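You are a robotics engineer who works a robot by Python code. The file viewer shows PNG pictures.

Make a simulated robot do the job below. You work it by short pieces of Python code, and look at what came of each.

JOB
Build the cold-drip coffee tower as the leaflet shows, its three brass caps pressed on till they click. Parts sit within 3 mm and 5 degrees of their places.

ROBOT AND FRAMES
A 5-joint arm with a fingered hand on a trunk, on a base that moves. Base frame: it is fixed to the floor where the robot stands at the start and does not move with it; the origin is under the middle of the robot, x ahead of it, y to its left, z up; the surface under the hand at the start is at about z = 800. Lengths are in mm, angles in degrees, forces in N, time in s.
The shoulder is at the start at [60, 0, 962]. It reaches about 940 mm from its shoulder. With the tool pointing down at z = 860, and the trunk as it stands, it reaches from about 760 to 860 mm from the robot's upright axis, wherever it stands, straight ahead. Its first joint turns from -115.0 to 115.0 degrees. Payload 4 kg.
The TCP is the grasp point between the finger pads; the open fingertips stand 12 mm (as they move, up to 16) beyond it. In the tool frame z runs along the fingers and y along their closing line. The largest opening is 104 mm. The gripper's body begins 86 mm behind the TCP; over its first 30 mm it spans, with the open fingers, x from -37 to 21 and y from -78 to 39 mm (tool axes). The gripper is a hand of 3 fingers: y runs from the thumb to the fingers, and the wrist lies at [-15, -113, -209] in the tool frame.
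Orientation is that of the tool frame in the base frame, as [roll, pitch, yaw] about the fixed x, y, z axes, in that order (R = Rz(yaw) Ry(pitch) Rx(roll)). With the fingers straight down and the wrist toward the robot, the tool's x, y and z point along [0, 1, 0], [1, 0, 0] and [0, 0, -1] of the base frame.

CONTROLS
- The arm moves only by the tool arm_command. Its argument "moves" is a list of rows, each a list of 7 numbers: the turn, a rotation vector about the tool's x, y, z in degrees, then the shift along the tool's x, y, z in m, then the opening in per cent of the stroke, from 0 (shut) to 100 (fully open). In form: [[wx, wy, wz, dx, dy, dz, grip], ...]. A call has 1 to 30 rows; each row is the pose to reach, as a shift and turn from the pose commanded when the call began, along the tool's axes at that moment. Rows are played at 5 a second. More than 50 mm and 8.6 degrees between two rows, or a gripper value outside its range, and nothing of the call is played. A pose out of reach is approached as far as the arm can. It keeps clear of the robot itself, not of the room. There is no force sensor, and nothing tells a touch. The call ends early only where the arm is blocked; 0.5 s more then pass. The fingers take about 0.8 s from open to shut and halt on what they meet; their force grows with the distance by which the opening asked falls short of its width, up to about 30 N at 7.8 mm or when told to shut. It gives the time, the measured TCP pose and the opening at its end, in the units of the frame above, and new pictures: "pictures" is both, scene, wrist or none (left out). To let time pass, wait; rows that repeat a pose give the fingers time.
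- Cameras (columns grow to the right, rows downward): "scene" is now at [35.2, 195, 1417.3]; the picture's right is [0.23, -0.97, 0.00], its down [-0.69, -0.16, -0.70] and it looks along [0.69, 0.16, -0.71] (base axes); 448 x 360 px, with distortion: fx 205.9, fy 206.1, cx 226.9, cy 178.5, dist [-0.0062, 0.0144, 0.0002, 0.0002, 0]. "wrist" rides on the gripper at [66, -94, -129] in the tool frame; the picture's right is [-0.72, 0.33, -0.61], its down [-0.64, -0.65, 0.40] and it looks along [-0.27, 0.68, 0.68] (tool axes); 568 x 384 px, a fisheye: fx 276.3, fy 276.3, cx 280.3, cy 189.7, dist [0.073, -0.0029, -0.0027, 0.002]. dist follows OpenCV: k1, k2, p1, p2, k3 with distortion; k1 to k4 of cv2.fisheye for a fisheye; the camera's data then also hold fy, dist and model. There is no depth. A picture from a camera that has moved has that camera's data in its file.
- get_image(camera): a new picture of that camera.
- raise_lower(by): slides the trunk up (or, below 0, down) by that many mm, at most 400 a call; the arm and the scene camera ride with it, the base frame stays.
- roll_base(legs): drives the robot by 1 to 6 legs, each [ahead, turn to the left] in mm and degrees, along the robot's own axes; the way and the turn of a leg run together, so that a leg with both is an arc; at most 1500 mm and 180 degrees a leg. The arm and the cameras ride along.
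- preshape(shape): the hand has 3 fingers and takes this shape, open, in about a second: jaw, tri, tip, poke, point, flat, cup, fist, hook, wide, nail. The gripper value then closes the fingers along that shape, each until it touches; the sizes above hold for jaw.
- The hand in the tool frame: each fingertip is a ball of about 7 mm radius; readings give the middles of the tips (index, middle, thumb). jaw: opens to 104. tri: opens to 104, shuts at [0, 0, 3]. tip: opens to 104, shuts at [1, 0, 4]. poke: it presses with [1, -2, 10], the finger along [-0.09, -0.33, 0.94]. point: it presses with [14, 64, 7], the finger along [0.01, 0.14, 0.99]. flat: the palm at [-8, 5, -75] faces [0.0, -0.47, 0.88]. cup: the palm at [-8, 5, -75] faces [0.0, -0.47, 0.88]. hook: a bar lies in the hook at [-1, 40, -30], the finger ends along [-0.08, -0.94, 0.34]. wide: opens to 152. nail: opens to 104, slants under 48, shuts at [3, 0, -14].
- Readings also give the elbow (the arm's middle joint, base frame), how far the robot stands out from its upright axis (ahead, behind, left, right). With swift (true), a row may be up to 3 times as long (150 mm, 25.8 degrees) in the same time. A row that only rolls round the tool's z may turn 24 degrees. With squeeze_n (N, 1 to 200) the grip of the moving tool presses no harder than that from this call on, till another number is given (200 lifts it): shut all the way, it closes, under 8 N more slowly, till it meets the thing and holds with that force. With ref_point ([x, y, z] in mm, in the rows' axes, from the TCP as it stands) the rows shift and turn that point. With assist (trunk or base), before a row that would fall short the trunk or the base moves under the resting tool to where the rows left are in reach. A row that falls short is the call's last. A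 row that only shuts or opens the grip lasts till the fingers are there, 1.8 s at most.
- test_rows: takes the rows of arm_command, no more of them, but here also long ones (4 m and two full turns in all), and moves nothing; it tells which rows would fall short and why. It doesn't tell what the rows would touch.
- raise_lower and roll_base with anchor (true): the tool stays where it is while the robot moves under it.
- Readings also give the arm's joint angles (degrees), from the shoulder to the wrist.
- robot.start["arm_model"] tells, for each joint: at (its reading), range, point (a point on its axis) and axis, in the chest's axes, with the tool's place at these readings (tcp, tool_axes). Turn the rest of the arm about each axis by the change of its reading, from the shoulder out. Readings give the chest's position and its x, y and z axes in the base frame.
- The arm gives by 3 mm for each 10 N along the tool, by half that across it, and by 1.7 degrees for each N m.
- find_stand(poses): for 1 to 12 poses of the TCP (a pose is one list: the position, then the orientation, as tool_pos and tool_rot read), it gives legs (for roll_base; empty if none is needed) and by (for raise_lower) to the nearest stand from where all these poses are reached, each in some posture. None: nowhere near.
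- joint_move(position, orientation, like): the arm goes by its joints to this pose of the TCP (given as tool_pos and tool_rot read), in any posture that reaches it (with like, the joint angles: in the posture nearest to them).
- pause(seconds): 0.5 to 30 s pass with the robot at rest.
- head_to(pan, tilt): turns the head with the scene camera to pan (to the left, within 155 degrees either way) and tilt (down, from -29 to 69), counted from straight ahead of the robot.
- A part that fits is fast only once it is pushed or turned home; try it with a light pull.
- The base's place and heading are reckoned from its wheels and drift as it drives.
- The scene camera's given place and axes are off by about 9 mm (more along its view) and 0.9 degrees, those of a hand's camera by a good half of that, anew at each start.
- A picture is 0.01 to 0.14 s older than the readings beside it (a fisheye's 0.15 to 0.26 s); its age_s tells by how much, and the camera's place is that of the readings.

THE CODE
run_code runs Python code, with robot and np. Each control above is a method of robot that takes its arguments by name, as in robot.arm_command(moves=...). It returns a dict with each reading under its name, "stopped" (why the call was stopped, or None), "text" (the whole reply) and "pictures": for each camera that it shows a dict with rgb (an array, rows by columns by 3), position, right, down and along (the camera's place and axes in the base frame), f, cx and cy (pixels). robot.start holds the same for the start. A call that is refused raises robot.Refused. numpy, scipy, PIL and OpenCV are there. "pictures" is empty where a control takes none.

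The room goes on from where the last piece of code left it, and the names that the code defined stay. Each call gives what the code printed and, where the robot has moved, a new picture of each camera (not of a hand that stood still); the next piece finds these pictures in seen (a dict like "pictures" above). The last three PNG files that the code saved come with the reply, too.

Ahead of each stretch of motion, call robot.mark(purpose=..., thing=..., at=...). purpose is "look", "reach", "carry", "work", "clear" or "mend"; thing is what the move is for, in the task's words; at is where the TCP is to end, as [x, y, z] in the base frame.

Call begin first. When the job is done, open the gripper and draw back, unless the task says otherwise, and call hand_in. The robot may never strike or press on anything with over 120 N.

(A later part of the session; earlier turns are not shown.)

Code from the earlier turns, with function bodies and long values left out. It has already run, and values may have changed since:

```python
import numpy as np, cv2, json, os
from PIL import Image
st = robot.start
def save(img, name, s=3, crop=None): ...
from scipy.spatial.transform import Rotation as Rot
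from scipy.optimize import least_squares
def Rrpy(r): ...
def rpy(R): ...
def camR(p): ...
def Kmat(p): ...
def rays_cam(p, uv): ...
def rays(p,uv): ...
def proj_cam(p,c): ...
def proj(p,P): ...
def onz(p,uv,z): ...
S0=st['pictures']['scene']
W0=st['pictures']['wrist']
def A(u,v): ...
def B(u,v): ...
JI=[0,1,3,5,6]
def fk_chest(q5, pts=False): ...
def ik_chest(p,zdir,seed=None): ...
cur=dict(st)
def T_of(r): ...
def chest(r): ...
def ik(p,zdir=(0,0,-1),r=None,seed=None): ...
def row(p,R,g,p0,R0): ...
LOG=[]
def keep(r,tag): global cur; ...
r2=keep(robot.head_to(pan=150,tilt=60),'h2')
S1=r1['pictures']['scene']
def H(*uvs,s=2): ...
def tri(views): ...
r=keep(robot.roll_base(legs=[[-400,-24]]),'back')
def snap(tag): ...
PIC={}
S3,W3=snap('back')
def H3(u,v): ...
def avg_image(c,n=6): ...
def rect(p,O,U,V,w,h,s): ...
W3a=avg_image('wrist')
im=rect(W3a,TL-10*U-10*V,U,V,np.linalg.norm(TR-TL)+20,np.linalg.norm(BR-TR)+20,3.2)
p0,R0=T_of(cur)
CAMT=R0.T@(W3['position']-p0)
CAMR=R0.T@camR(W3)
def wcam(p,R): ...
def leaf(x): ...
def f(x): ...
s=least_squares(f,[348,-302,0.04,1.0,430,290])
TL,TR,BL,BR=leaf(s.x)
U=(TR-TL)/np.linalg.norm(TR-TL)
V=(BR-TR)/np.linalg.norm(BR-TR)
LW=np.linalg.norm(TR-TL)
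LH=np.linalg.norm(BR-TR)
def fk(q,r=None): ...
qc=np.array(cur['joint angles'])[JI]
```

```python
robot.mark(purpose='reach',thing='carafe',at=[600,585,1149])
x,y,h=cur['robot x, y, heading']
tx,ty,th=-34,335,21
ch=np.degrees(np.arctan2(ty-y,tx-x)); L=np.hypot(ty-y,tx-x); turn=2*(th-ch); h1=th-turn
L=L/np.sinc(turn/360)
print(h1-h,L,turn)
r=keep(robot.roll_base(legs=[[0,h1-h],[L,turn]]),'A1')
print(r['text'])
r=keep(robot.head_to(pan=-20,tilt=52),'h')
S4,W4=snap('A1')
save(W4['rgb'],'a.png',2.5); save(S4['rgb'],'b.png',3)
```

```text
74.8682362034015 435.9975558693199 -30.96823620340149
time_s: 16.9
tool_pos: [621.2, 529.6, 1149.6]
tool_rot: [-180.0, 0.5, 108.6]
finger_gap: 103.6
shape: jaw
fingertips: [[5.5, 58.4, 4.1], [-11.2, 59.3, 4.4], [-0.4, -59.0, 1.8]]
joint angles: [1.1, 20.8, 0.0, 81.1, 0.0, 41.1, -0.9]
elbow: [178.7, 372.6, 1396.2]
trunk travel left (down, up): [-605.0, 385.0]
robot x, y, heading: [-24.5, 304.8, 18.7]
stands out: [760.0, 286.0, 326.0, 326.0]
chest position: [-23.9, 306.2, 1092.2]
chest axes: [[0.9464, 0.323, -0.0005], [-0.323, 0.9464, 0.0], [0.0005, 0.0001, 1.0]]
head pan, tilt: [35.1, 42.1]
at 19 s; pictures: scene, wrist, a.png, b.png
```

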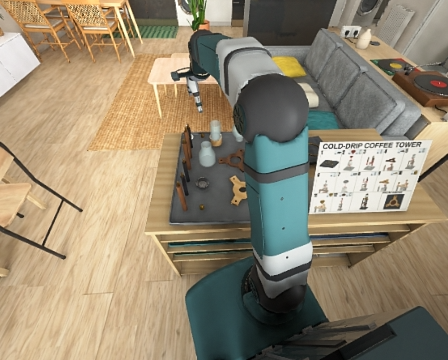

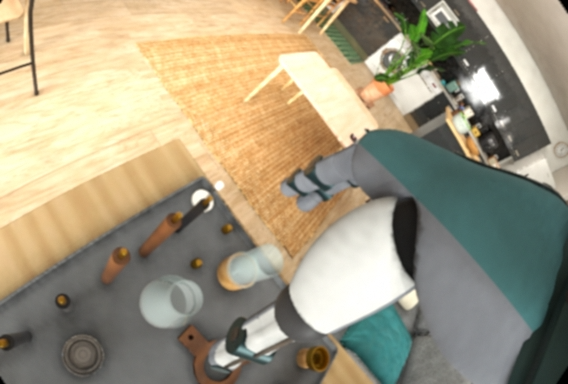

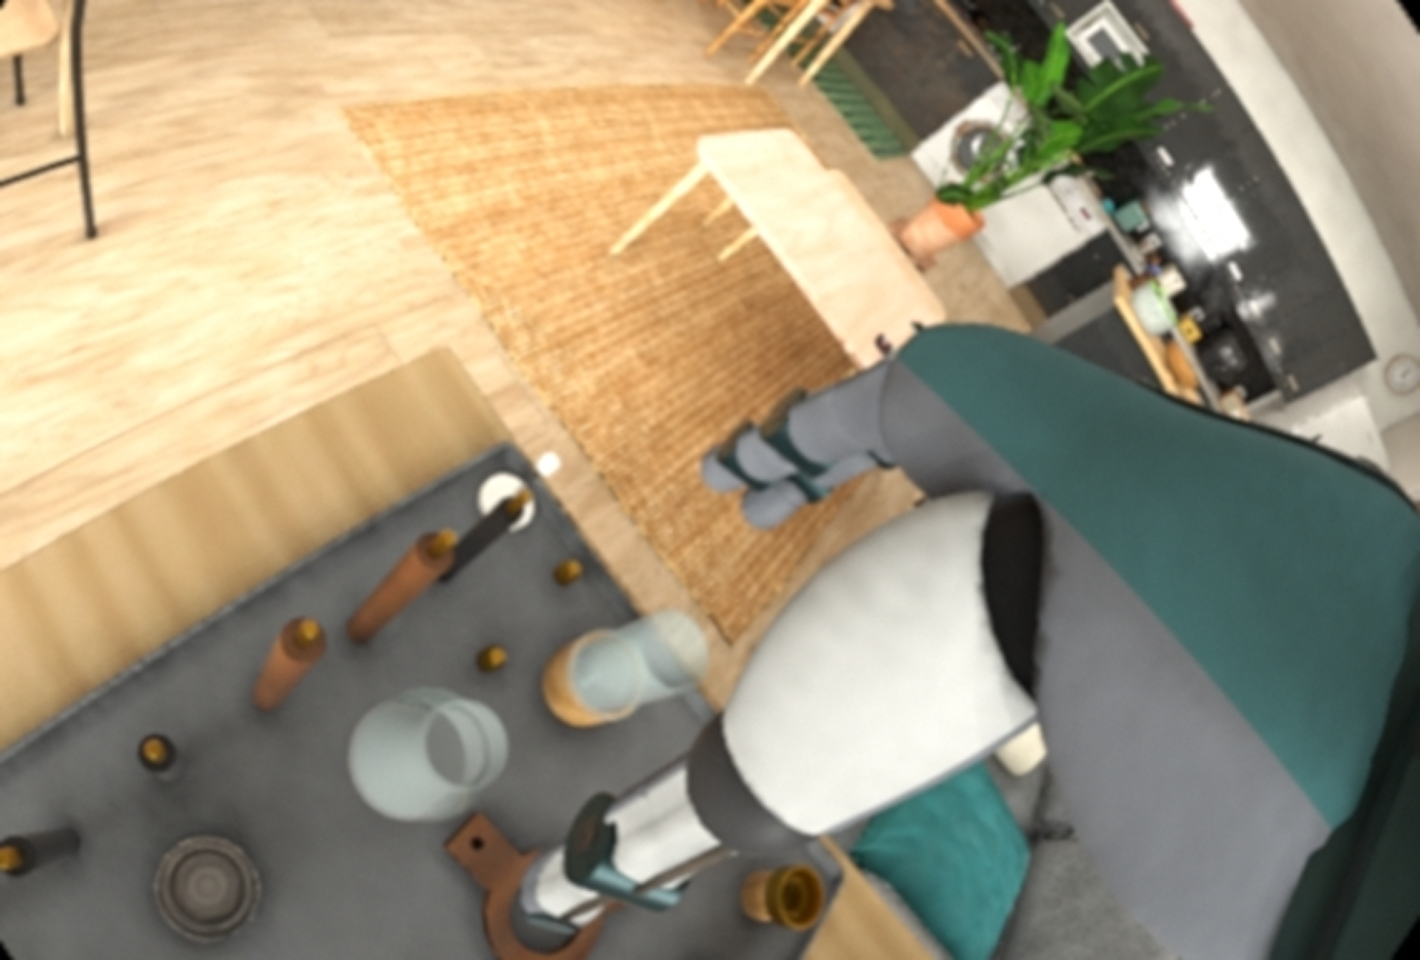

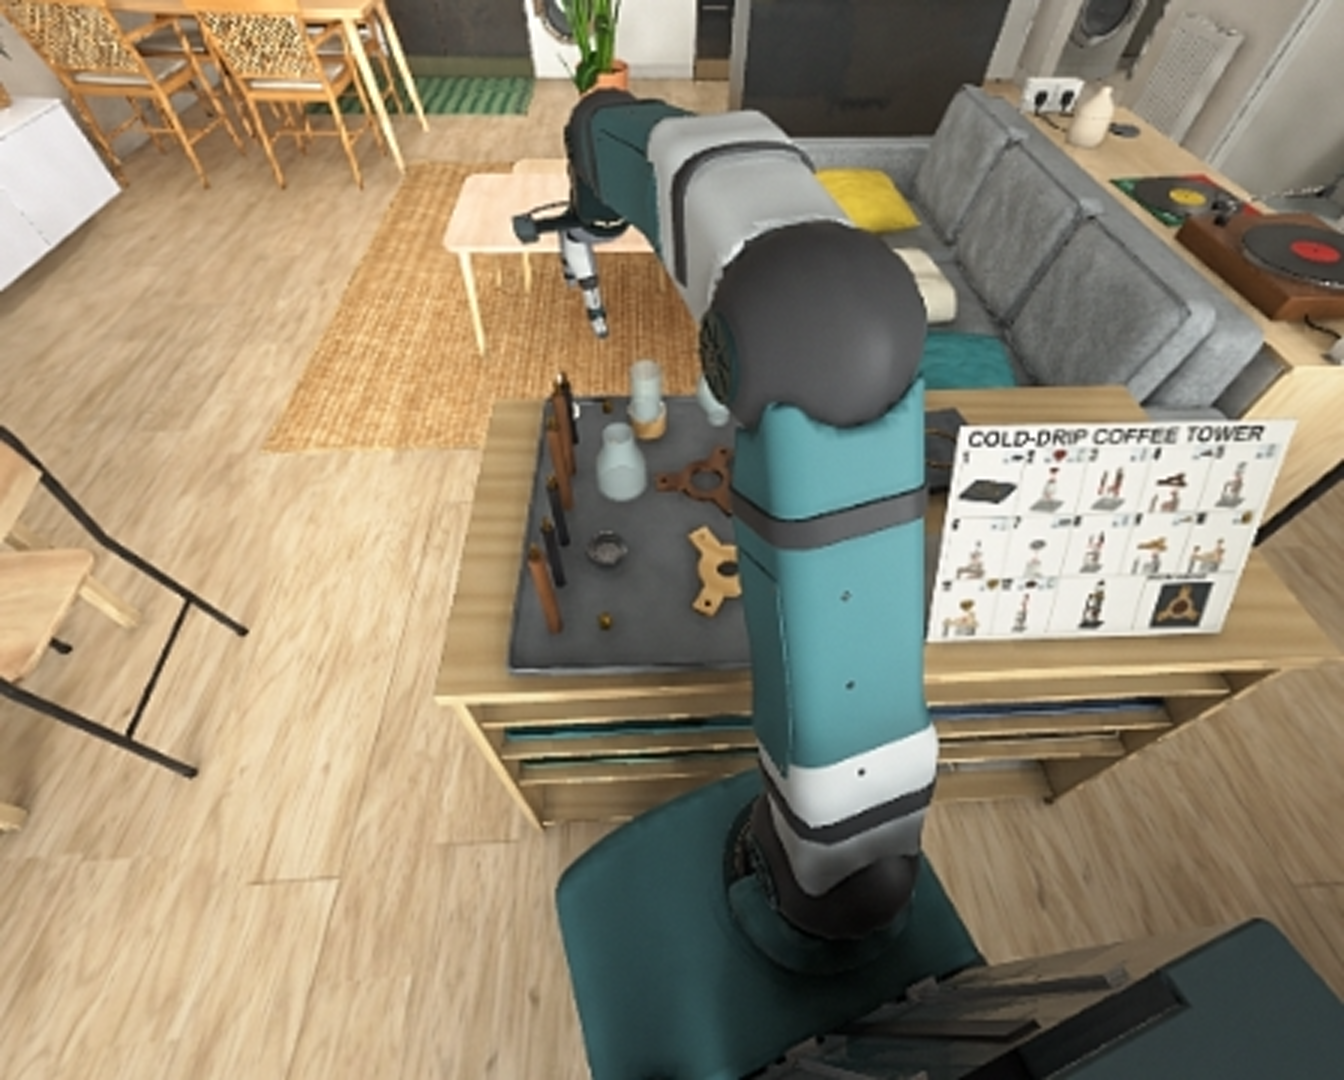

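```python
for tag,(r_,w_) in dict(s=(st,W0),b=(PIC['back']['r'],W3),a=(PIC['A1']['r'],W4)).items():
    p,R=T_of(r_); print(tag,R.T@(w_['position']-p),np.degrees(Rot.from_matrix(CAMR.T@R.T@camR(w_)).as_rotvec()), 'fk diff',fk(np.array(r_['joint angles'])[JI],r_)[0]-p)
for t,r_ in LOG: print(t,r_['tool_pos'],r_['tool_rot'],r_['robot x, y, heading'],r_['chest position'])
for i in range(3):
    g=robot.get_image(camera='wrist'); w=g['pictures']['wrist']; print(w['position'],w['along'],w['right'])
print(g['text'])
W4a=avg_image('wrist',8)
def view(p,name,crop=None,s=4,marks=(),curves=(),gamma=1.0,grid=True):
    img=p['rgb'] if isinstance(p,dict) else p
    x0,y0,x1,y1=crop or (0,0,img.shape[1],img.shape[0])
    x0=max(0,int(x0));y0=max(0,int(y0));x1=min(img.shape[1],int(x1));y1=min(img.shape[0],int(y1))
    a=cv2.resize(img[y0:y1,x0:x1],None,fx=s,fy=s,interpolation=cv2.INTER_CUBIC)
    if gamma!=1: a=(255*(a/255.)**gamma).astype(np.uint8)
    a=np.ascontiguousarray(a)
    T=lambda uv:((np.asarray(uv,float).reshape(-1,2)-[x0,y0]+.5)*s-.5)
    for m in marks:
        for u,v in T(m): cv2.drawMarker(a,(int(round(u)),int(round(v))),(255,0,255),cv2.MARKER_CROSS,9,1)
    for i,c in enumerate(curves):
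        for u,v in T(c):
            if 0<=u<a.shape[1] and 0<=v<a.shape[0]: cv2.circle(a,(int(round(u)),int(round(v))),1,[(255,0,0),(0,255,0),(0,80,255),(255,255,0)][i%4],-1)
    if grid:
        stp=10 if s>=5 else 20
        for u in range((x0//stp+1)*stp,x1,stp):
            X=int((u-x0+.5)*s); cv2.line(a,(X,0),(X,6),(255,0,255),1); cv2.putText(a,str(u),(X-12,18),0,0.38,(255,0,255),1)
        for v in range((y0//stp+1)*stp,y1,stp):
            Y=int((v-y0+.5)*s); cv2.line(a,(0,Y),(6,Y),(255,0,255),1); cv2.putText(a,str(v),(8,Y+4),0,0.38,(255,0,255),1)
    if name: Image.fromarray(a).save(name)
    return a
p0,R0=T_of(cur)
tips=p0+np.array(cur['fingertips'])@R0.T
view(W4a,'a.png',(90,160,330,384),5,marks=[proj(W4a,tips)])
print(proj(W4a,tips))
```

```text
s [  66.3   -93.25 -128.86] [ 0.03 -0.01  0.09] fk diff [ 2.04  0.85 -0.33]
b [  66.75  -92.73 -129.25] [-0. -0.  0.] fk diff [ 0.15 -1.44  1.36]
a [  65.4   -93.25 -128.28] [-0.04  0.22  0.14] fk diff [ 1.05 -0.25  0.49]
start [683.0, 2.0, 1019.7] [179.9, 0.6, 89.6] [-1.0, 1.8, -0.2] [1.5, 0.3, 961.8]
h1 [683.1, 2.0, 1019.7] [179.9, 0.6, 89.6] [-1.0, 1.8, -0.2] [1.5, 0.3, 961.8]
h2 [683.0, 2.0, 1019.7] [179.9, 0.6, 89.6] [-1.0, 1.8, -0.2] [1.5, 0.3, 961.8]
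h3 [683.0, 2.1, 1019.7] [179.9, 0.6, 89.6] [-1.0, 1.8, -0.2] [1.5, 0.3, 961.8]
up [684.8, 2.7, 1147.8] [179.9, 0.6, 89.6] [-1.0, 1.8, -0.2] [-0.5, 0.2, 1092.1]
back [249.5, -183.7, 1148.7] [179.9, 0.5, 66.8] [-380.3, 78.9, -22.9] [-381.6, 77.2, 1091.6]
A1 [621.2, 529.6, 1149.6] [-180.0, 0.5, 108.6] [-24.5, 304.8, 18.7] [-23.9, 306.2, 1092.2]
h [620.7, 529.5, 1149.9] [-180.0, 0.5, 108.6] [-24.5, 304.8, 18.7] [-24.4, 306.1, 1092.2]
[ 511.1  562.8 1277.6] [ 0.74 -0.04 -0.68] [ 0.54 -0.57  0.62]
[ 511.1  562.8 1277.6] [ 0.74 -0.04 -0.68] [ 0.54 -0.57  0.62]
[ 511.1  562.8 1277.6] [ 0.74 -0.04 -0.68] [ 0.54 -0.57  0.62]
taken
[[294.69 179.92]
 [309.84 193.27]
 [237.95 332.11]]
at 19 s; pictures: a.png
```

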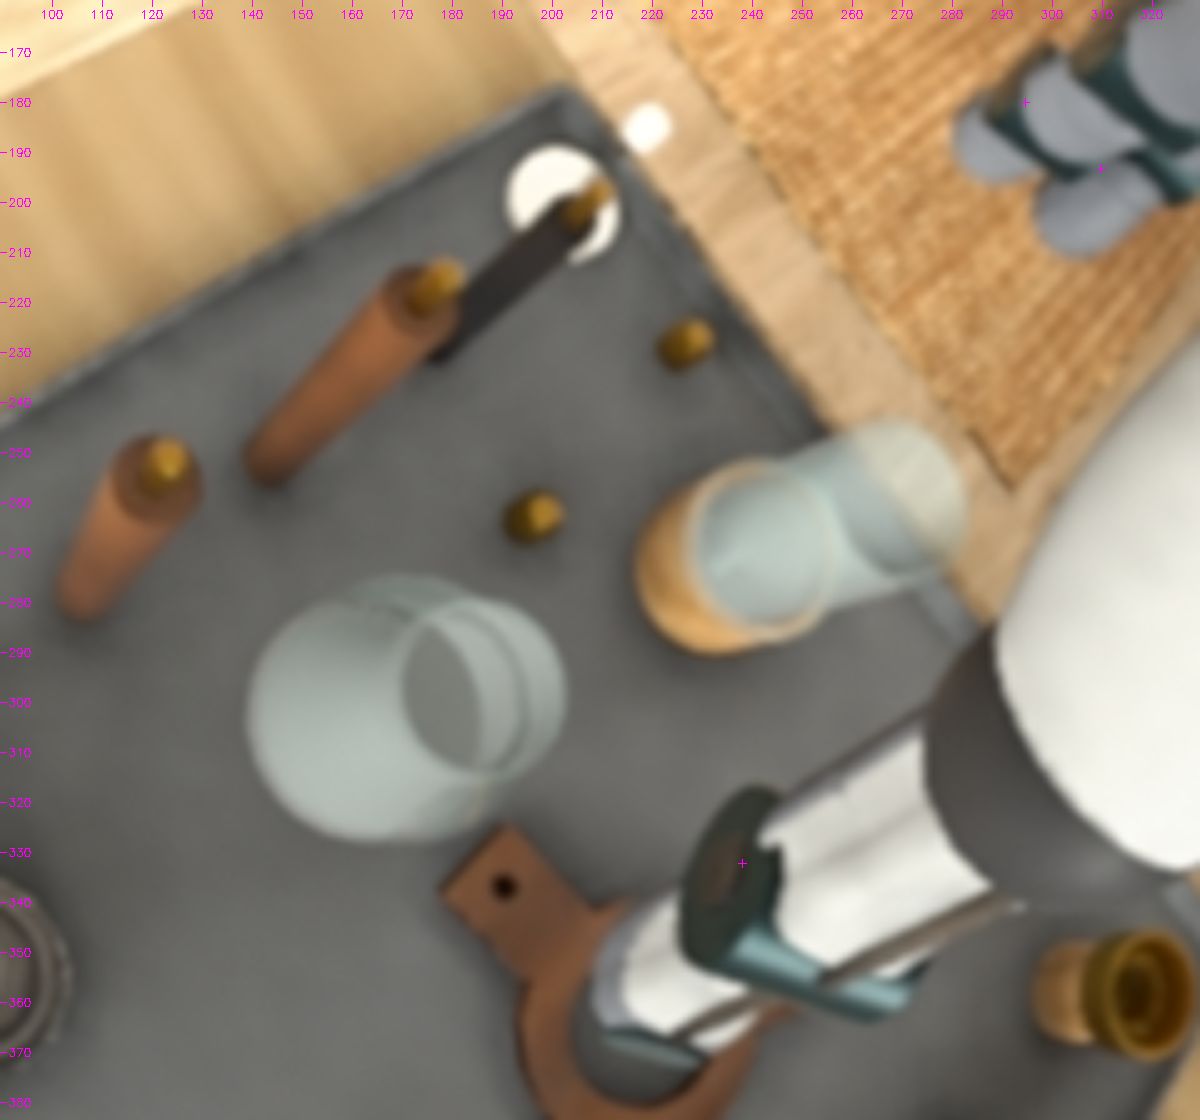

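```python
CAMT=np.mean([[66.3,-93.25,-128.86],[66.75,-92.73,-129.25],[65.4,-93.25,-128.28]],0)
CAMR=CAMR@Rot.from_rotvec(np.radians([0,0.07,0.08])).as_matrix()
for n,uv in dict(carafe=(163,303),post4=(106.5,278),post5=(144,252),cap3=(194,264),cap2=(225,230),white=(202,200),cylh=(233,273),amber=(305,358),holeD=(190.5,337)).items():
    print(n,onz(W4a,uv,805)[0])
print('edge',onz(S4,[H3(436,700),H3(750,684),H3(1340,660)],800))
view(W4a,'a.png',(190,150,350,384),5,gamma=0.8)
view(W0,'b.png',(190,300,290,384),8,gamma=0.8)
view(W3a,'c.png',(190,300,290,384),8,gamma=0.8)
```

```text
carafe [634.25 502.62 805.  ]
post4 [583.63 588.77 805.  ]
post5 [660.2  589.41 805.  ]
cap3 [723.15 521.16 805.  ]
cap2 [821.73 535.86 805.  ]
white [818.07 611.91 805.  ]
cylh [777.45 460.01 805.  ]
amber [783.05 212.22 805.  ]
holeD [633.92 428.55 805.  ]
edge [[ 273.95  748.72  800.  ]
 [ 286.87  353.14  800.  ]
 [ 306.17 -412.47  800.  ]]
at 19 s; pictures: a.png, b.png, c.png
```

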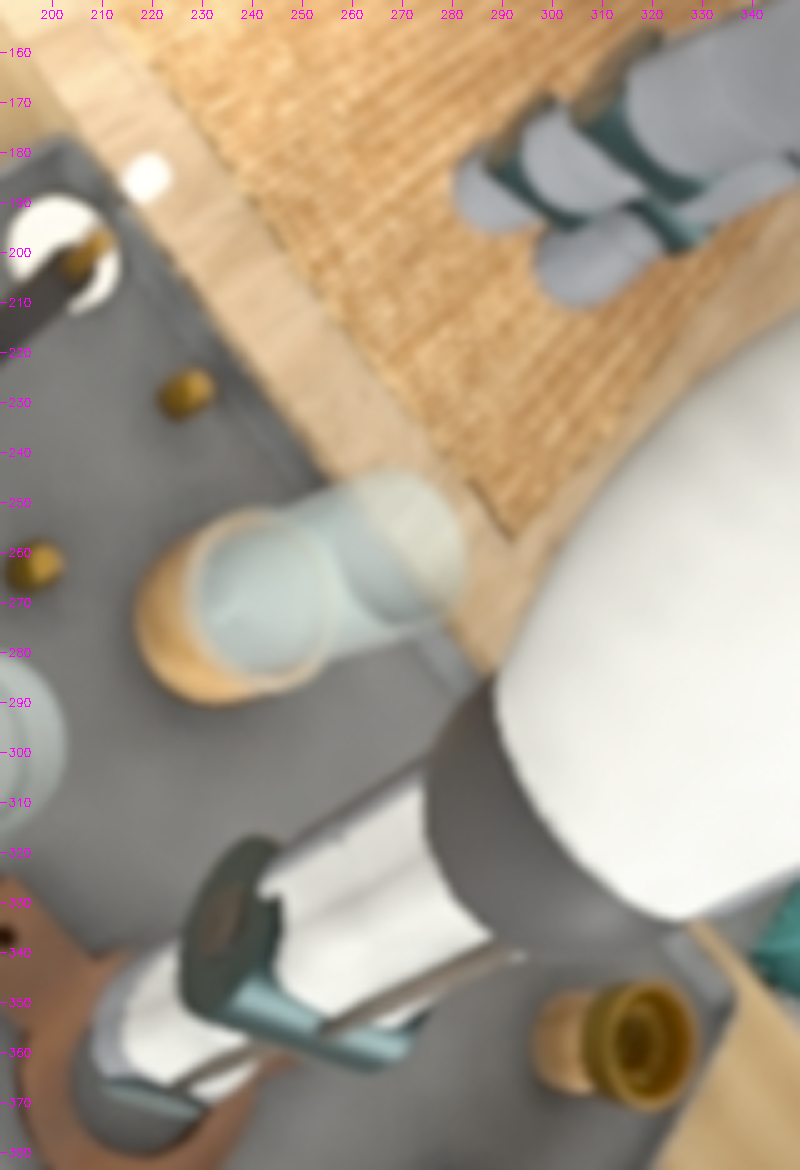

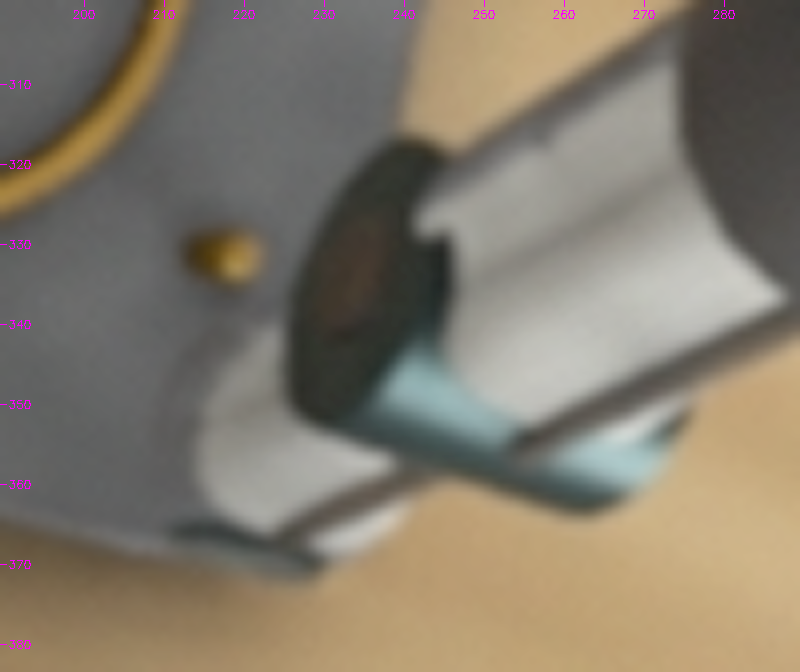

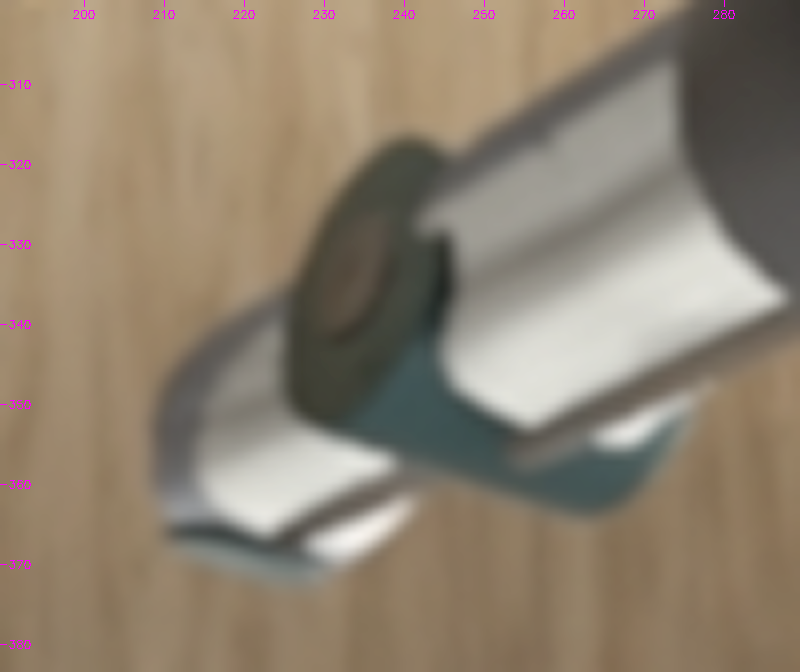

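```python
tipsT=np.array([[6,59,3.3],[-11,59,4.2],[0,-59.6,2]]); tuv=np.array([[289.5,186.5],[305.8,201.7],[223.5,353]])
d=rays_cam(W0,tuv)@CAMR.T
for t,dd in zip(tipsT,d):
    v=t-CAMT; print('miss',(v@dd)*dd-v,'dist',v@dd)
def f(x):
    Rm=CAMR@Rot.from_rotvec(np.radians(x[3:])).as_matrix(); c=(tipsT-(CAMT+x[:3]))@Rm
    return np.r_[((proj_cam(W0,c)-tuv)/np.array([[1],[1],[2.5]])).ravel(),x[:3]/4,x[3:]/0.4]
s=least_squares(f,np.zeros(6)); print(s.x,s.fun)
print('W0 amber holder',onz(W0,(53,119),805),'tray corner',onz(W0,(127,111),812),onz(S0,A(945,212),812))
print('W4 tray corners',onz(W4a,[(203,176),(333,336)],812), 'table corner',onz(W4a,(178,138.5),800))
print('S4 tray',onz(S4,[H3(509,668),H3(545,397)],812),'S0 tray',onz(S0,[A(152,608),A(478,152)],812))
print('S0 edge',onz(S0,[A(10,640),A(400,722),A(780,798),B(0,972),B(400,1035)],800))
view(S0,'a.png',(60,215,340,300),5); view(S4,'b.png',(130,190,448,260),4)
```

```text
miss [ 0.28 -4.78  5.24] dist 210.10585356660096
miss [-0.92 -4.81  4.63] dist 216.15298565896475
miss [  1.51 -11.69   2.64] dist 149.86151566261137
[-2.72 10.47  0.95  0.15  0.06 -0.06] [ 0.38  0.12 -0.61  0.06  0.78 -0.84 -0.68  2.62  0.24  0.37  0.14 -0.14]
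W0 amber holder [[752.34 261.43 805.  ]] tray corner [[839.01 202.31 812.  ]] [[824.63 224.9  812.  ]]
W4 tray corners [[848.92 652.76 812.  ]
 [875.54 181.11 812.  ]] table corner [[857.91 754.45 800.  ]]
S4 tray [[309.82 660.2  812.  ]
 [842.79 675.28 812.  ]] S0 tray [[285.26 683.5  812.  ]
 [814.92 698.7  812.  ]]
S0 edge [[248.95 768.13 800.  ]
 [255.65 492.27 800.  ]
 [264.35 252.37 800.  ]
 [281.74 154.54 800.  ]
 [292.45  13.49 800.  ]]
at 19 s; pictures: a.png, b.png
```

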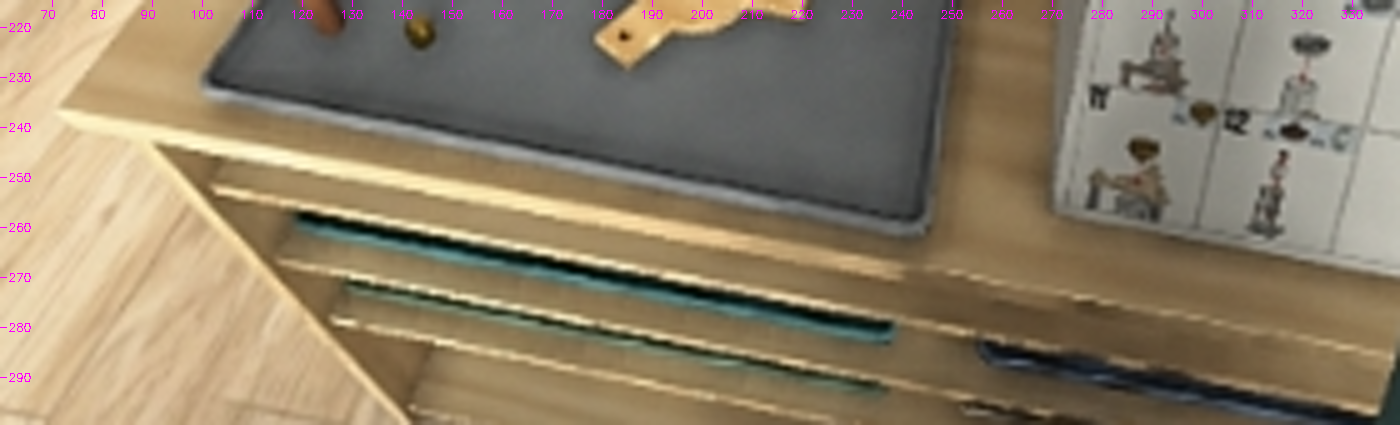

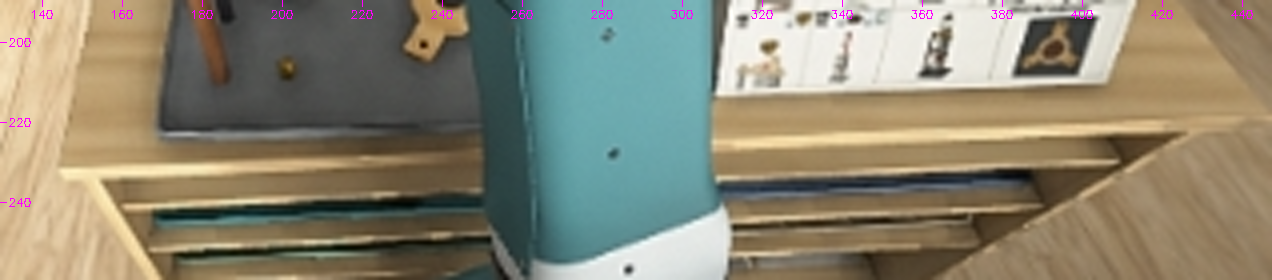

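```python
robot.mark(purpose='reach',thing='carafe',at=[650,539,1149])
r=keep(robot.roll_base(legs=[[31,0]]),'A1b')
print(r['text'])
def snap(tag,n=4):
    s_=avg_image('scene',n); w_=avg_image('wrist',n)
    PIC[tag]=dict(scene=s_,wrist=w_,r=cur); return s_,w_
S5,W5=snap('v0')
print('S5 tray',onz(S5,[H3(509,668)],812))
```

```text
time_s: 19.6
tool_pos: [650.5, 539.5, 1148.9]
tool_rot: [-179.9, 0.5, 108.6]
finger_gap: 103.6
shape: jaw
fingertips: [[5.5, 58.4, 4.1], [-11.2, 59.3, 4.4], [-0.4, -59.0, 1.8]]
joint angles: [1.1, 20.8, 0.0, 81.1, 0.0, 41.1, -0.9]
elbow: [210.9, 381.4, 1395.9]
trunk travel left (down, up): [-605.0, 385.0]
robot x, y, heading: [1.7, 315.1, 18.6]
stands out: [761.0, 286.0, 326.0, 326.0]
chest position: [6.6, 316.4, 1092.0]
chest axes: [[0.946, 0.3241, -0.0007], [-0.3241, 0.946, 0.0], [0.0007, 0.0003, 1.0]]
head pan, tilt: [-20.1, 52.0]
S5 tray [[338.87 670.62 812.  ]]
at 20 s; pictures: scene, wrist
```

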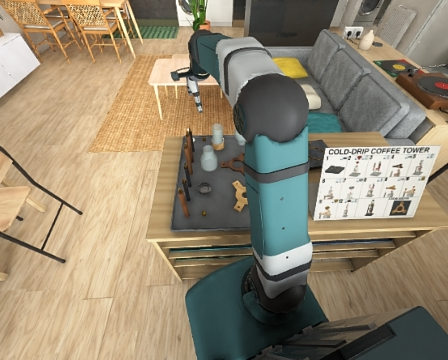

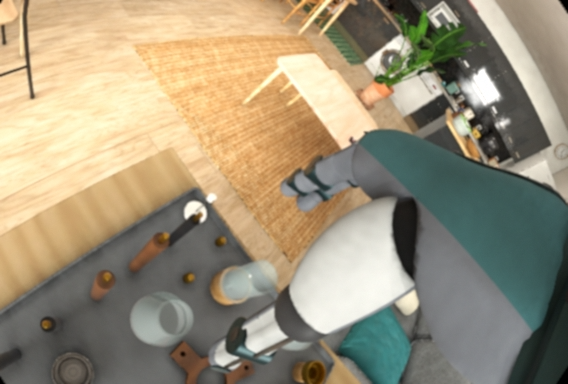

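```python
from scipy.ndimage import map_coordinates, gaussian_filter
from scipy.spatial.transform import Slerp
CAMT0=CAMT.copy(); CAMR0=CAMR.copy()
CAL=np.array([-2.7,10.3,1.0,0.15,0.06,-0.06])
def rv(v): return Rot.from_rotvec(np.radians(v)).as_matrix()
def logR(R): return np.degrees(Rot.from_matrix(R).as_rotvec())
def tool_of(tag):
    "tool pose of a picture: mean of the camera's and the tool's reading"
    P=PIC[tag]
    if 'pose' in P: return P['pose']
    w=P['wrist']; p,R=T_of(P['r']); Rc=camR(w)@CAMR0.T
    Rm=R@rv(0.5*logR(R.T@Rc)); pc=w['position']-Rm@CAMT0
    return 0.5*(p+pc),Rm
def cam_at(p,R,cal=None,rgb=None):
    cal=CAL if cal is None else cal
    M=R@CAMR0@rv(cal[3:]); d=dict(W0); d.update(position=p+R@(CAMT0+cal[:3]),right=M[:,0],down=M[:,1],along=M[:,2],rgb=rgb); return d
def cam(tag,cal=None): 
    p,R=tool_of(tag); return cam_at(p,R,cal,PIC[tag]['wrist']['rgb'])
def circ(c,r,n=60,R=None):
    t=np.linspace(0,2*np.pi,n,endpoint=False); P=np.stack([r*np.cos(t),r*np.sin(t),0*t],1)
    return np.array(c,float)+(P if R is None else P@R.T)
# ---- motion
RDOWN=np.array([[0,1,0],[1,0,0],[0,0,-1.]]).T; AXT=np.array([0,0.6018,0.7986]); WRT=np.array([-15.09,-113.51,-209.17])
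CH=[]
def shoulder():
    c=np.mean([x[0] for x in CH],0); a=np.mean([x[1] for x in CH])
    return c[:2]+60*np.array([np.cos(a),np.sin(a)])
def note_chest(r,reset=False):
    if reset: CH.clear()
    C=np.array(r['chest axes']); CH.append((np.array(r['chest position'],float),np.arctan2(C[0,1],C[0,0])))
note_chest(cur,True)
def ori(p,pitch=0,roll=0,S=None):
    Rl=rv([0,-pitch,0])@RDOWN@rv(AXT*roll); S=shoulder() if S is None else S
    d=np.array(p[:2],float)-S; az=np.arctan2(d[1],d[0])+np.arcsin((Rl@WRT)[1]/np.linalg.norm(d))
    return rv([0,0,np.degrees(az)])@Rl
def reach(p,pitch=0,roll=0,zsh=None):
    w=np.array(p)+ori(p,pitch,roll)@WRT; zsh=cur['chest position'][2] if zsh is None else zsh
    return np.linalg.norm(w-np.r_[shoulder(),zsh])
CMD=dict(zip(('p','R'),tool_of('v0')),pitch=0.,roll=0.,g=100.)
def path(wps,step=38,ease=True):
    "wps: list of dict(p,pitch,roll,g); returns samples along the rounded polyline"
    st_=[np.r_[CMD['p'],CMD['pitch'],CMD['roll'],CMD['g']]]
    for w in wps:
        l=st_[-1]; st_.append(np.r_[w.get('p',l[:3]),w.get('pitch',l[3]),w.get('roll',l[4]),w.get('g',l[5])])
    X=np.array(st_); D=np.diff(X,axis=0)
    L=np.maximum.reduce([np.linalg.norm(D[:,:3],axis=1),np.hypot(D[:,3],D[:,4])*6.5,np.full(len(D),1e-3)]); s=np.r_[0,np.cumsum(L)]
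    ss=np.linspace(0,s[-1],400); Y=np.stack([np.interp(ss,s,X[:,k]) for k in range(6)],1)
    if len(wps)>1:
        w=int(min(28,0.45*L.min())/s[-1]*400)
        if w>0:
            Yp=np.r_[2*Y[0]-Y[w:0:-1],Y,2*Y[-1]-Y[-2:-w-2:-1]]; Y=np.stack([np.convolve(Yp[:,k],np.ones(2*w+1)/(2*w+1),'valid') for k in range(6)],1)
    n=max(1,int(np.ceil(s[-1]/step)))
    if ease and s[-1]>12:
        n+=2; v=np.minimum(1,np.minimum(np.arange(n)+1,n-np.arange(n))/3.0); u=np.cumsum(v)/v.sum()
    else: u=np.arange(1,n+1)/n
    return [np.array([np.interp(t*s[-1],ss,Y[:,k]) for k in range(6)]) for t in u]
def play(samples,test=False,sync=0.3,**kw):
    global cur
    for i in range(0,len(samples),30):
        ch=samples[i:i+30]
        rows=[[float(v) for v in row(x[:3],ori(x[:3],x[3],x[4]),float(np.clip(x[5],0,100)),CMD['p'],CMD['R'])] for x in ch]
        if test: print(robot.test_rows(moves=rows)['text']); return
        r=keep(robot.arm_command(moves=rows,**kw),'arm'); note_chest(r)
        x=ch[-1]; CMD.update(p=x[:3].copy(),R=ori(x[:3],x[3],x[4]),pitch=x[3],roll=x[4],g=x[5])
        p,R=T_of(r); e=p-CMD['p']; er=logR(R@CMD['R'].T)
        print('at',p,'err',e,'rot err',er,'gap',r['finger_gap'],'stop',r['stopped'],'t',r['time_s'],'chest z',r['chest position'][2])
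        if r['stopped'] or 'short' in r['text']: print(r['text']); raise RuntimeError('stopped')
        if sync: CMD['p']=CMD['p']+sync*e; CMD['R']=rv(sync*er)@CMD['R']
    return r
def go(*wps,step=38,ease=True,**kw):
    wps=[w if isinstance(w,dict) else dict(p=w) for w in wps]
    return play(path(wps,step,ease),**kw)
def grip(g,**kw):
    return keep_grip(robot.arm_command(moves=[[0,0,0,0,0,0,g]],**kw),g)
def keep_grip(r,g):
    keep(r,'grip'); CMD['g']=g; print('gap',r['finger_gap'],'tips',r['fingertips'],'pos',r['tool_pos'],r['tool_rot'],r['stopped']); return r
c=cam('v0')
print(logR(CMD['R']@ori(CMD['p']).T))
view(c,'a.png',(115,275,215,360),10)
```

```text
[-0.51 -0.13  0.89]
at 20 s; pictures: a.png
```

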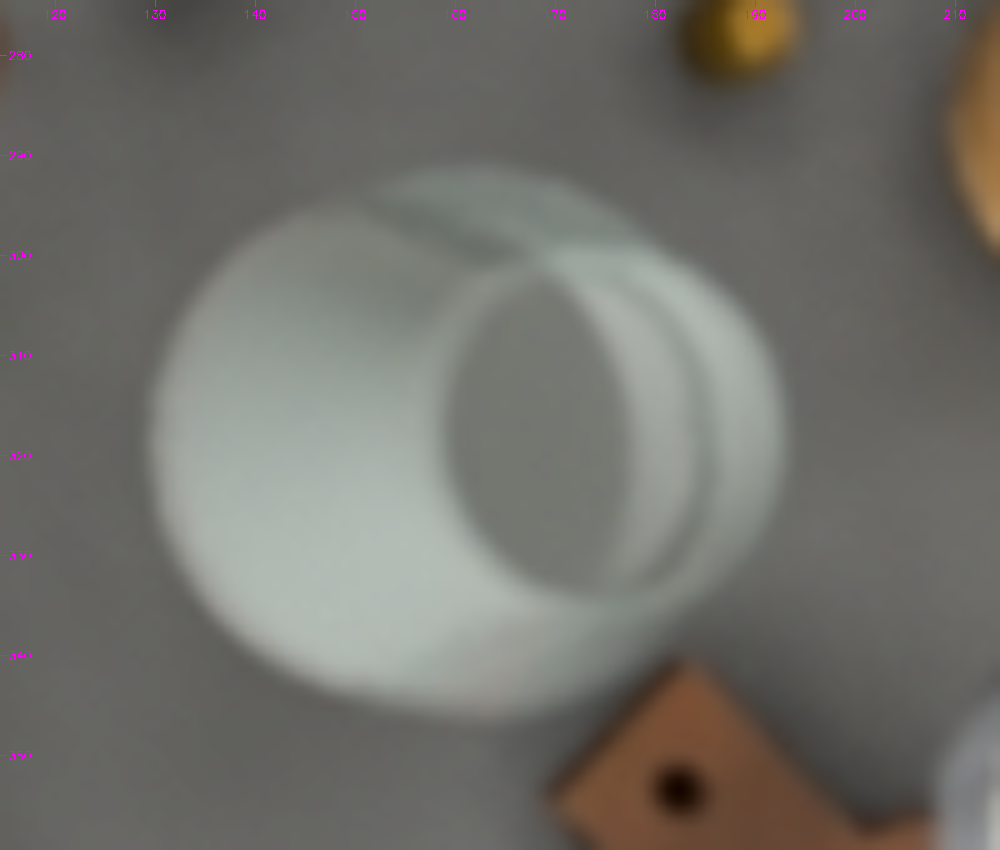

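```python
def fitc(c,uv,z,r=None):
    P=onz(c,uv,z)[:,:2]
    x0=np.r_[P.mean(0),np.linalg.norm(P-P.mean(0),axis=1).mean()]
    if r is None: s=least_squares(lambda x:np.linalg.norm(P-x[:2],axis=1)-x[2],x0); return s.x
    s=least_squares(lambda x:np.linalg.norm(P-x[:2],axis=1)-r,x0[:2]); return np.r_[s.x,r]
print('bottom',fitc(c,[(129.6,318),(131,309),(135.5,301.5),(141,297),(131.5,328),(136,336),(143,341.5)],806))
for z in (900,915,930,945):
    print(z,fitc(c,[(193,318),(191,309),(186,302.5),(179,299.3),(190,328),(157.5,318),(160,327),(165.5,333),(174,335.5),(161,305)],z))
for z in (840,850,860): print(z,fitc(c,[(157,291.7),(163,291),(170,292.5),(157,345.5),(164,346.2),(172,344.5),(179,340)],z))
view(c,'a.png',(0,180,340,384),4)
```

```text
bottom [647.65 503.08  41.58]
900 [651.08 501.33  24.92]
915 [647.1  504.23  23.92]
930 [643.12 507.12  22.93]
945 [639.14 510.01  21.94]
840 [650.16 500.92  41.62]
850 [647.89 502.59  40.67]
860 [645.63 504.26  39.71]
at 20 s; pictures: a.png
```

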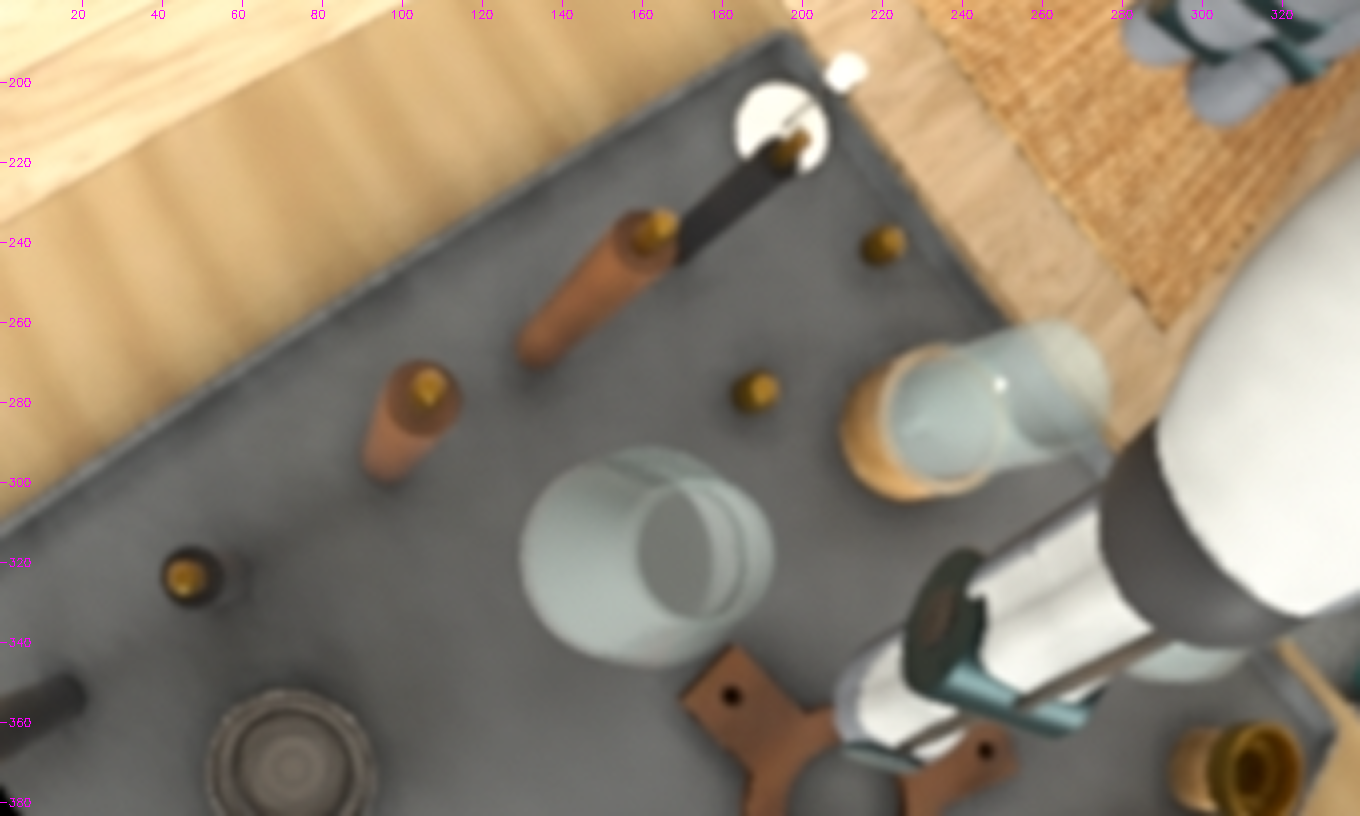

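```python
robot.mark(purpose='reach',thing='carafe',at=[648,505,901])
go(dict(p=(647,505.5,975),g=76))
S,W=snap('v1')
print(cur['fingertips'])
c=cam('v1'); p,R=tool_of('v1')
view(c,'a.png',(20,130,340,384),4,marks=[proj(c,p+np.array(cur['fingertips'])@R.T)],curves=[proj(c,circ((647.6,503.5,806),41.5)),proj(c,circ((647.6,503.5,912),24))])
```

```text
at [646.6 506.3 973.7] err [-0.4  0.8 -1.3] rot err [-0.03  0.1  -0.14] gap 78.0 stop None t 21.5 chest z 1090.7
[[5.8, 45.9, 4.1], [-11.0, 45.9, 4.1], [-0.2, -46.1, 2.9]]
at 22 s; pictures: scene, wrist, a.png
```

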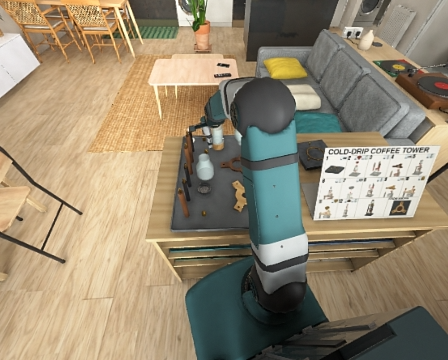

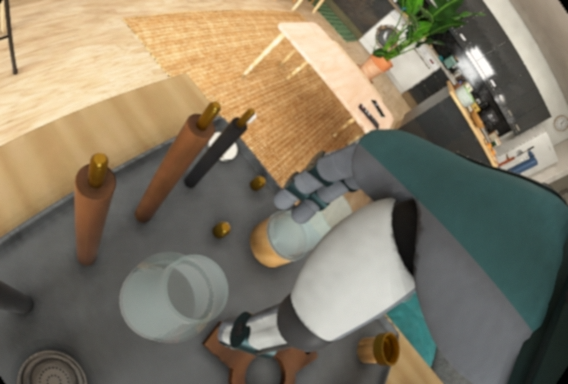

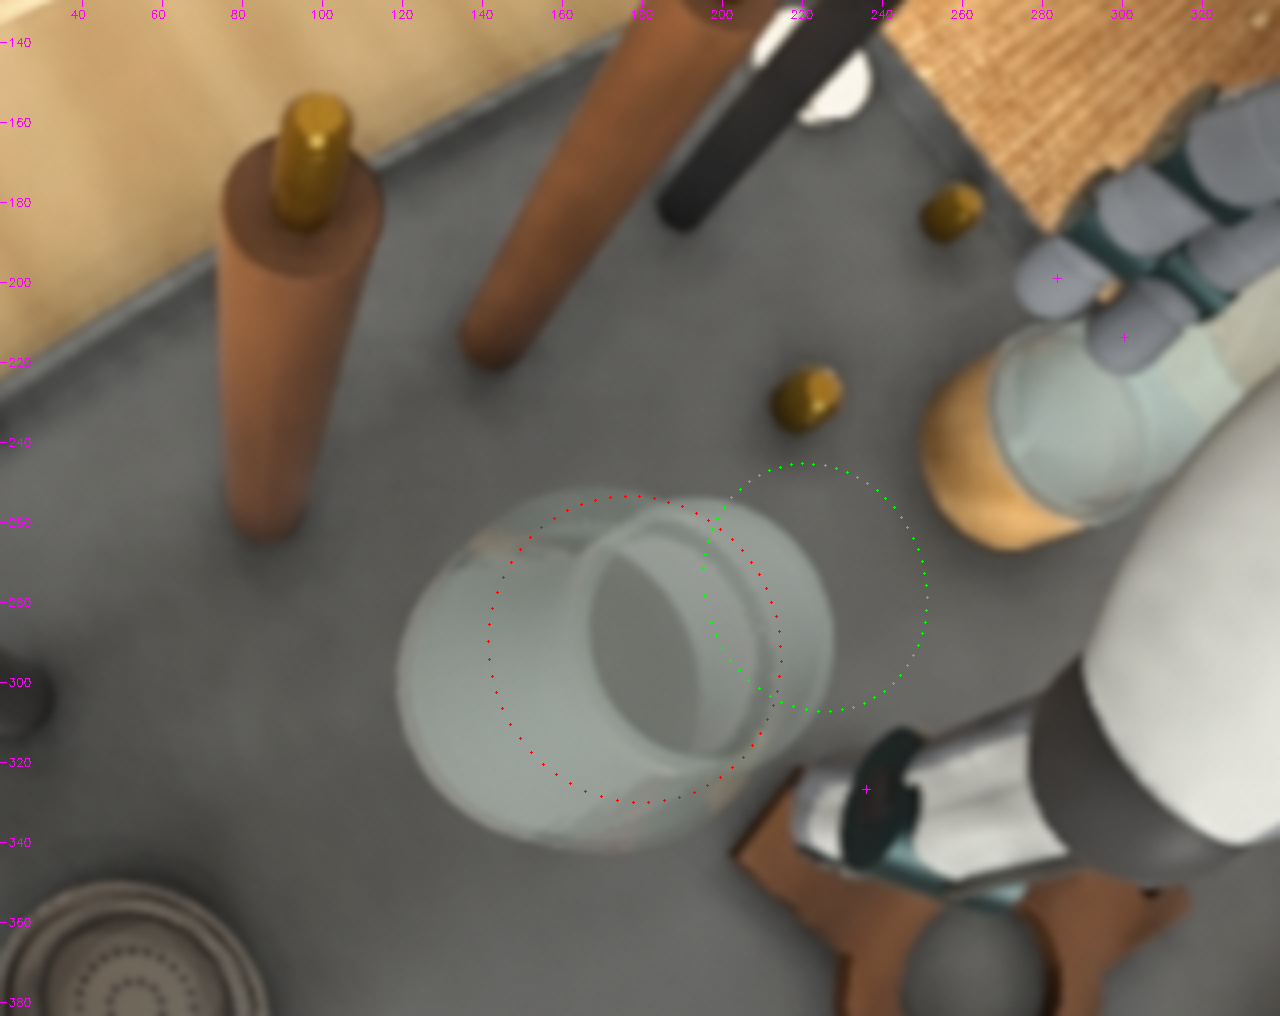

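```python
c0=cam('v0'); c1=cam('v1')
print(c0['position'],c1['position'],PIC['v1']['wrist']['position'],PIC['v1']['wrist']['along'],c1['along'])
for n,a,b in [('post4b',(96.5,293.5),(86.5,256)),('post5b',(134,265.5),(143,214)),('cap3',(189,277),(221.5,229.5)),('cap2',(220.5,240.5),(257.5,182.5)),('shelf corner',(170,354),(202.5,343)),('post4 tip',(107,275.5),(99,160)),('carafe',(154.5,319),(159,302))]:
    P=tri([(c0,a),(c1,b)]); print(n,P,proj(c0,P)-a,proj(c1,P)-b,onz(c0,a,806),onz(c1,b,806))
print(cur['text'])
```

```text
[ 551.28  573.86 1276.24] [ 551.08  546.42 1102.52] [ 540.9  546.2 1104.4] [ 0.73 -0.09 -0.68] [ 0.73 -0.08 -0.68]
post4b [594.28 589.59 815.3 ] [[-1.05  0.24]] [[ 1.64 -0.42]] [[596.69 589.29 806.  ]] [[594.11 591.6  806.  ]]
post5b [670.87 592.79 807.15] [[-0.78 -0.21]] [[1.16 0.27]] [[672.05 591.84 806.  ]] [[670.42 593.94 806.  ]]
cap3 [738.62 522.3  807.85] [[-0.55 -0.49]] [[0.8  0.64]] [[739.63 520.82 806.  ]] [[739.47 523.42 806.  ]]
cap2 [831.24 539.48 815.65] [[-0.57 -0.51]] [[0.79 0.63]] [[837.49 537.28 806.  ]] [[840.18 540.72 806.  ]]
shelf corner [634.59 434.8  772.55] [[-0.02 -0.1 ]] [[0.04 0.15]] [[628.96 443.9  806.  ]] [[626.21 446.26 806.  ]]
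post4 tip [594.63 592.3  993.5 ] [[-2.12  0.11]] [[ 4.77 -0.02]] [[626.27 602.84 806.  ]] [[664.69 673.8  806.  ]]
carafe [702.38 465.04 497.94] [[-3.58 -0.89]] [[4.54 0.84]] [[646.27 503.33 806.  ]] [[622.25 510.36 806.  ]]
time_s: 21.5
tool_pos: [646.6, 506.3, 973.7]
tool_rot: [-179.9, 0.0, 104.7]
finger_gap: 78.0
shape: jaw
fingertips: [[5.8, 45.9, 4.1], [-11.0, 45.9, 4.1], [-0.2, -46.1, 2.9]]
joint angles: [4.1, 28.4, 0.0, 99.5, 0.0, 15.1, 0.2]
elbow: [250.2, 383.5, 1373.9]
joints allow a turn about the tool's z of: [0.0, 0.0]
trunk travel left (down, up): [-605.0, 385.0]
robot x, y, heading: [1.7, 315.1, 18.6]
stands out: [742.0, 286.0, 326.0, 326.0]
chest position: [3.4, 314.4, 1090.7]
chest axes: [[0.9461, 0.3238, 0.0], [-0.3238, 0.9461, -0.0001], [0.0, 0.0001, 1.0]]
head pan, tilt: [-20.1, 52.0]
at 22 s; pictures: none, as the robot has not moved
```

```python
S,W=snap('v1')
c=cam('v1')
b=fitc(c,[(119,300),(121,287),(127,276),(137,266),(121,313),(127,324),(137,333.5),(148,339.5)],806); print(b)
for z in (900,905,910,915): print(z,fitc(c,[(227.7,290),(225.5,277),(218,264),(207,256),(195,253.5),(226,302),(220,312),(163,285),(166,300),(176,313),(190,321)],z))
view(c,'a.png',(100,230,260,360),7,curves=[proj(c,circ((b[0],b[1],806),b[2])),proj(c,circ((b[0],b[1],910),24))])
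```

```text
[624.42 511.27  41.88]
900 [629.44 510.28  26.42]
905 [627.51 511.17  25.77]
910 [625.57 512.06  25.11]
915 [623.64 512.96  24.46]
at 22 s; pictures: a.png
```

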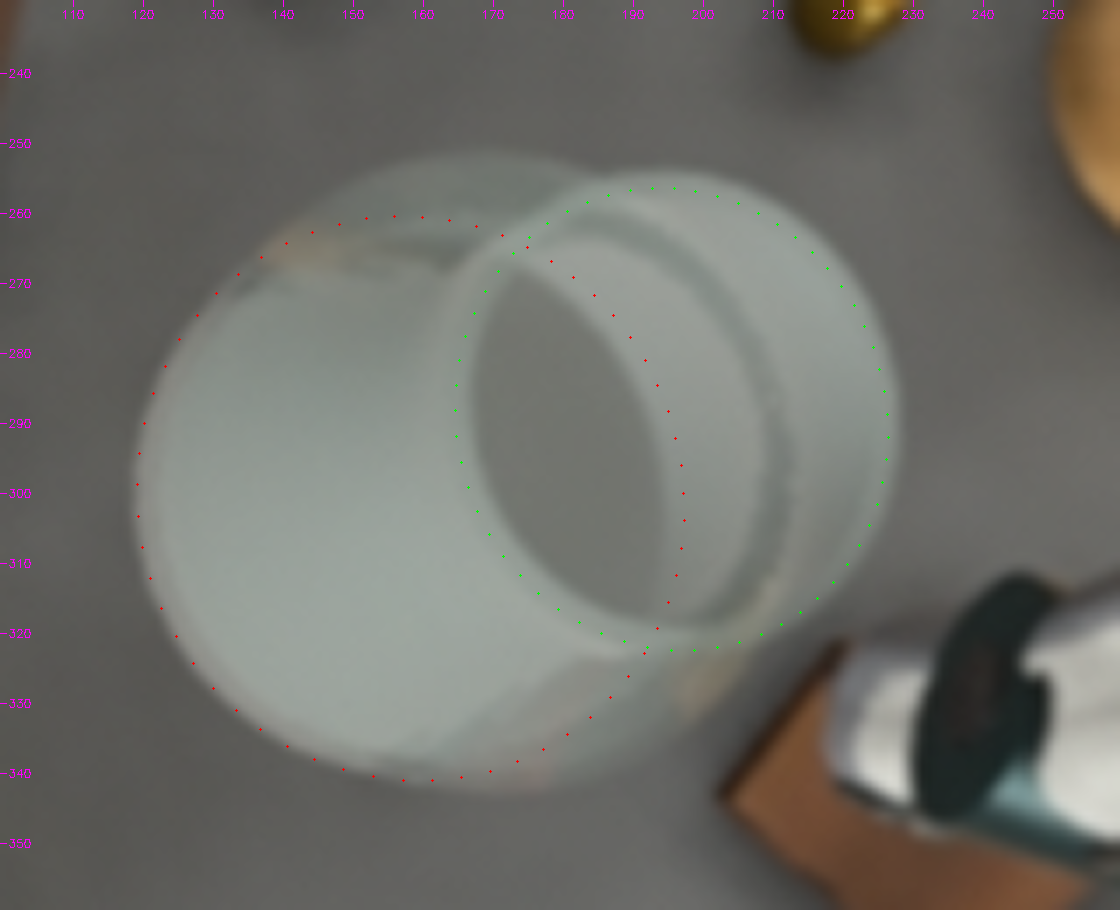

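```python
def tcp_for(P,off,pitch=0,roll=0):
    "TCP position that puts the tool-frame point off at world point P"
    p=np.array(P,float)
    for _ in range(4): p=np.array(P,float)-ori(p,pitch,roll)@np.array(off,float)
    return p
t=tcp_for((624.7,512,900),(-2,0,3.5))
robot.mark(purpose='reach',thing='carafe',at=t.tolist())
go(t+[0,0,36],t,step=25)
S,W=snap('v2')
c=cam('v2'); p,R=tool_of('v2')
view(c,'a.png',(100,150,360,384),4,marks=[proj(c,p+np.array(cur['fingertips'])@R.T)],curves=[proj(c,circ((624.7,512,806),41.8)),proj(c,circ((624.7,512,912),25))])
```

```text
at [623.5 512.5 905.1] err [-0.64 -1.42  1.6 ] rot err [ 0.1   0.03 -0.32] gap 78.0 stop None t 23.4 chest z 1090.7
at 23 s; pictures: scene, wrist, a.png
```

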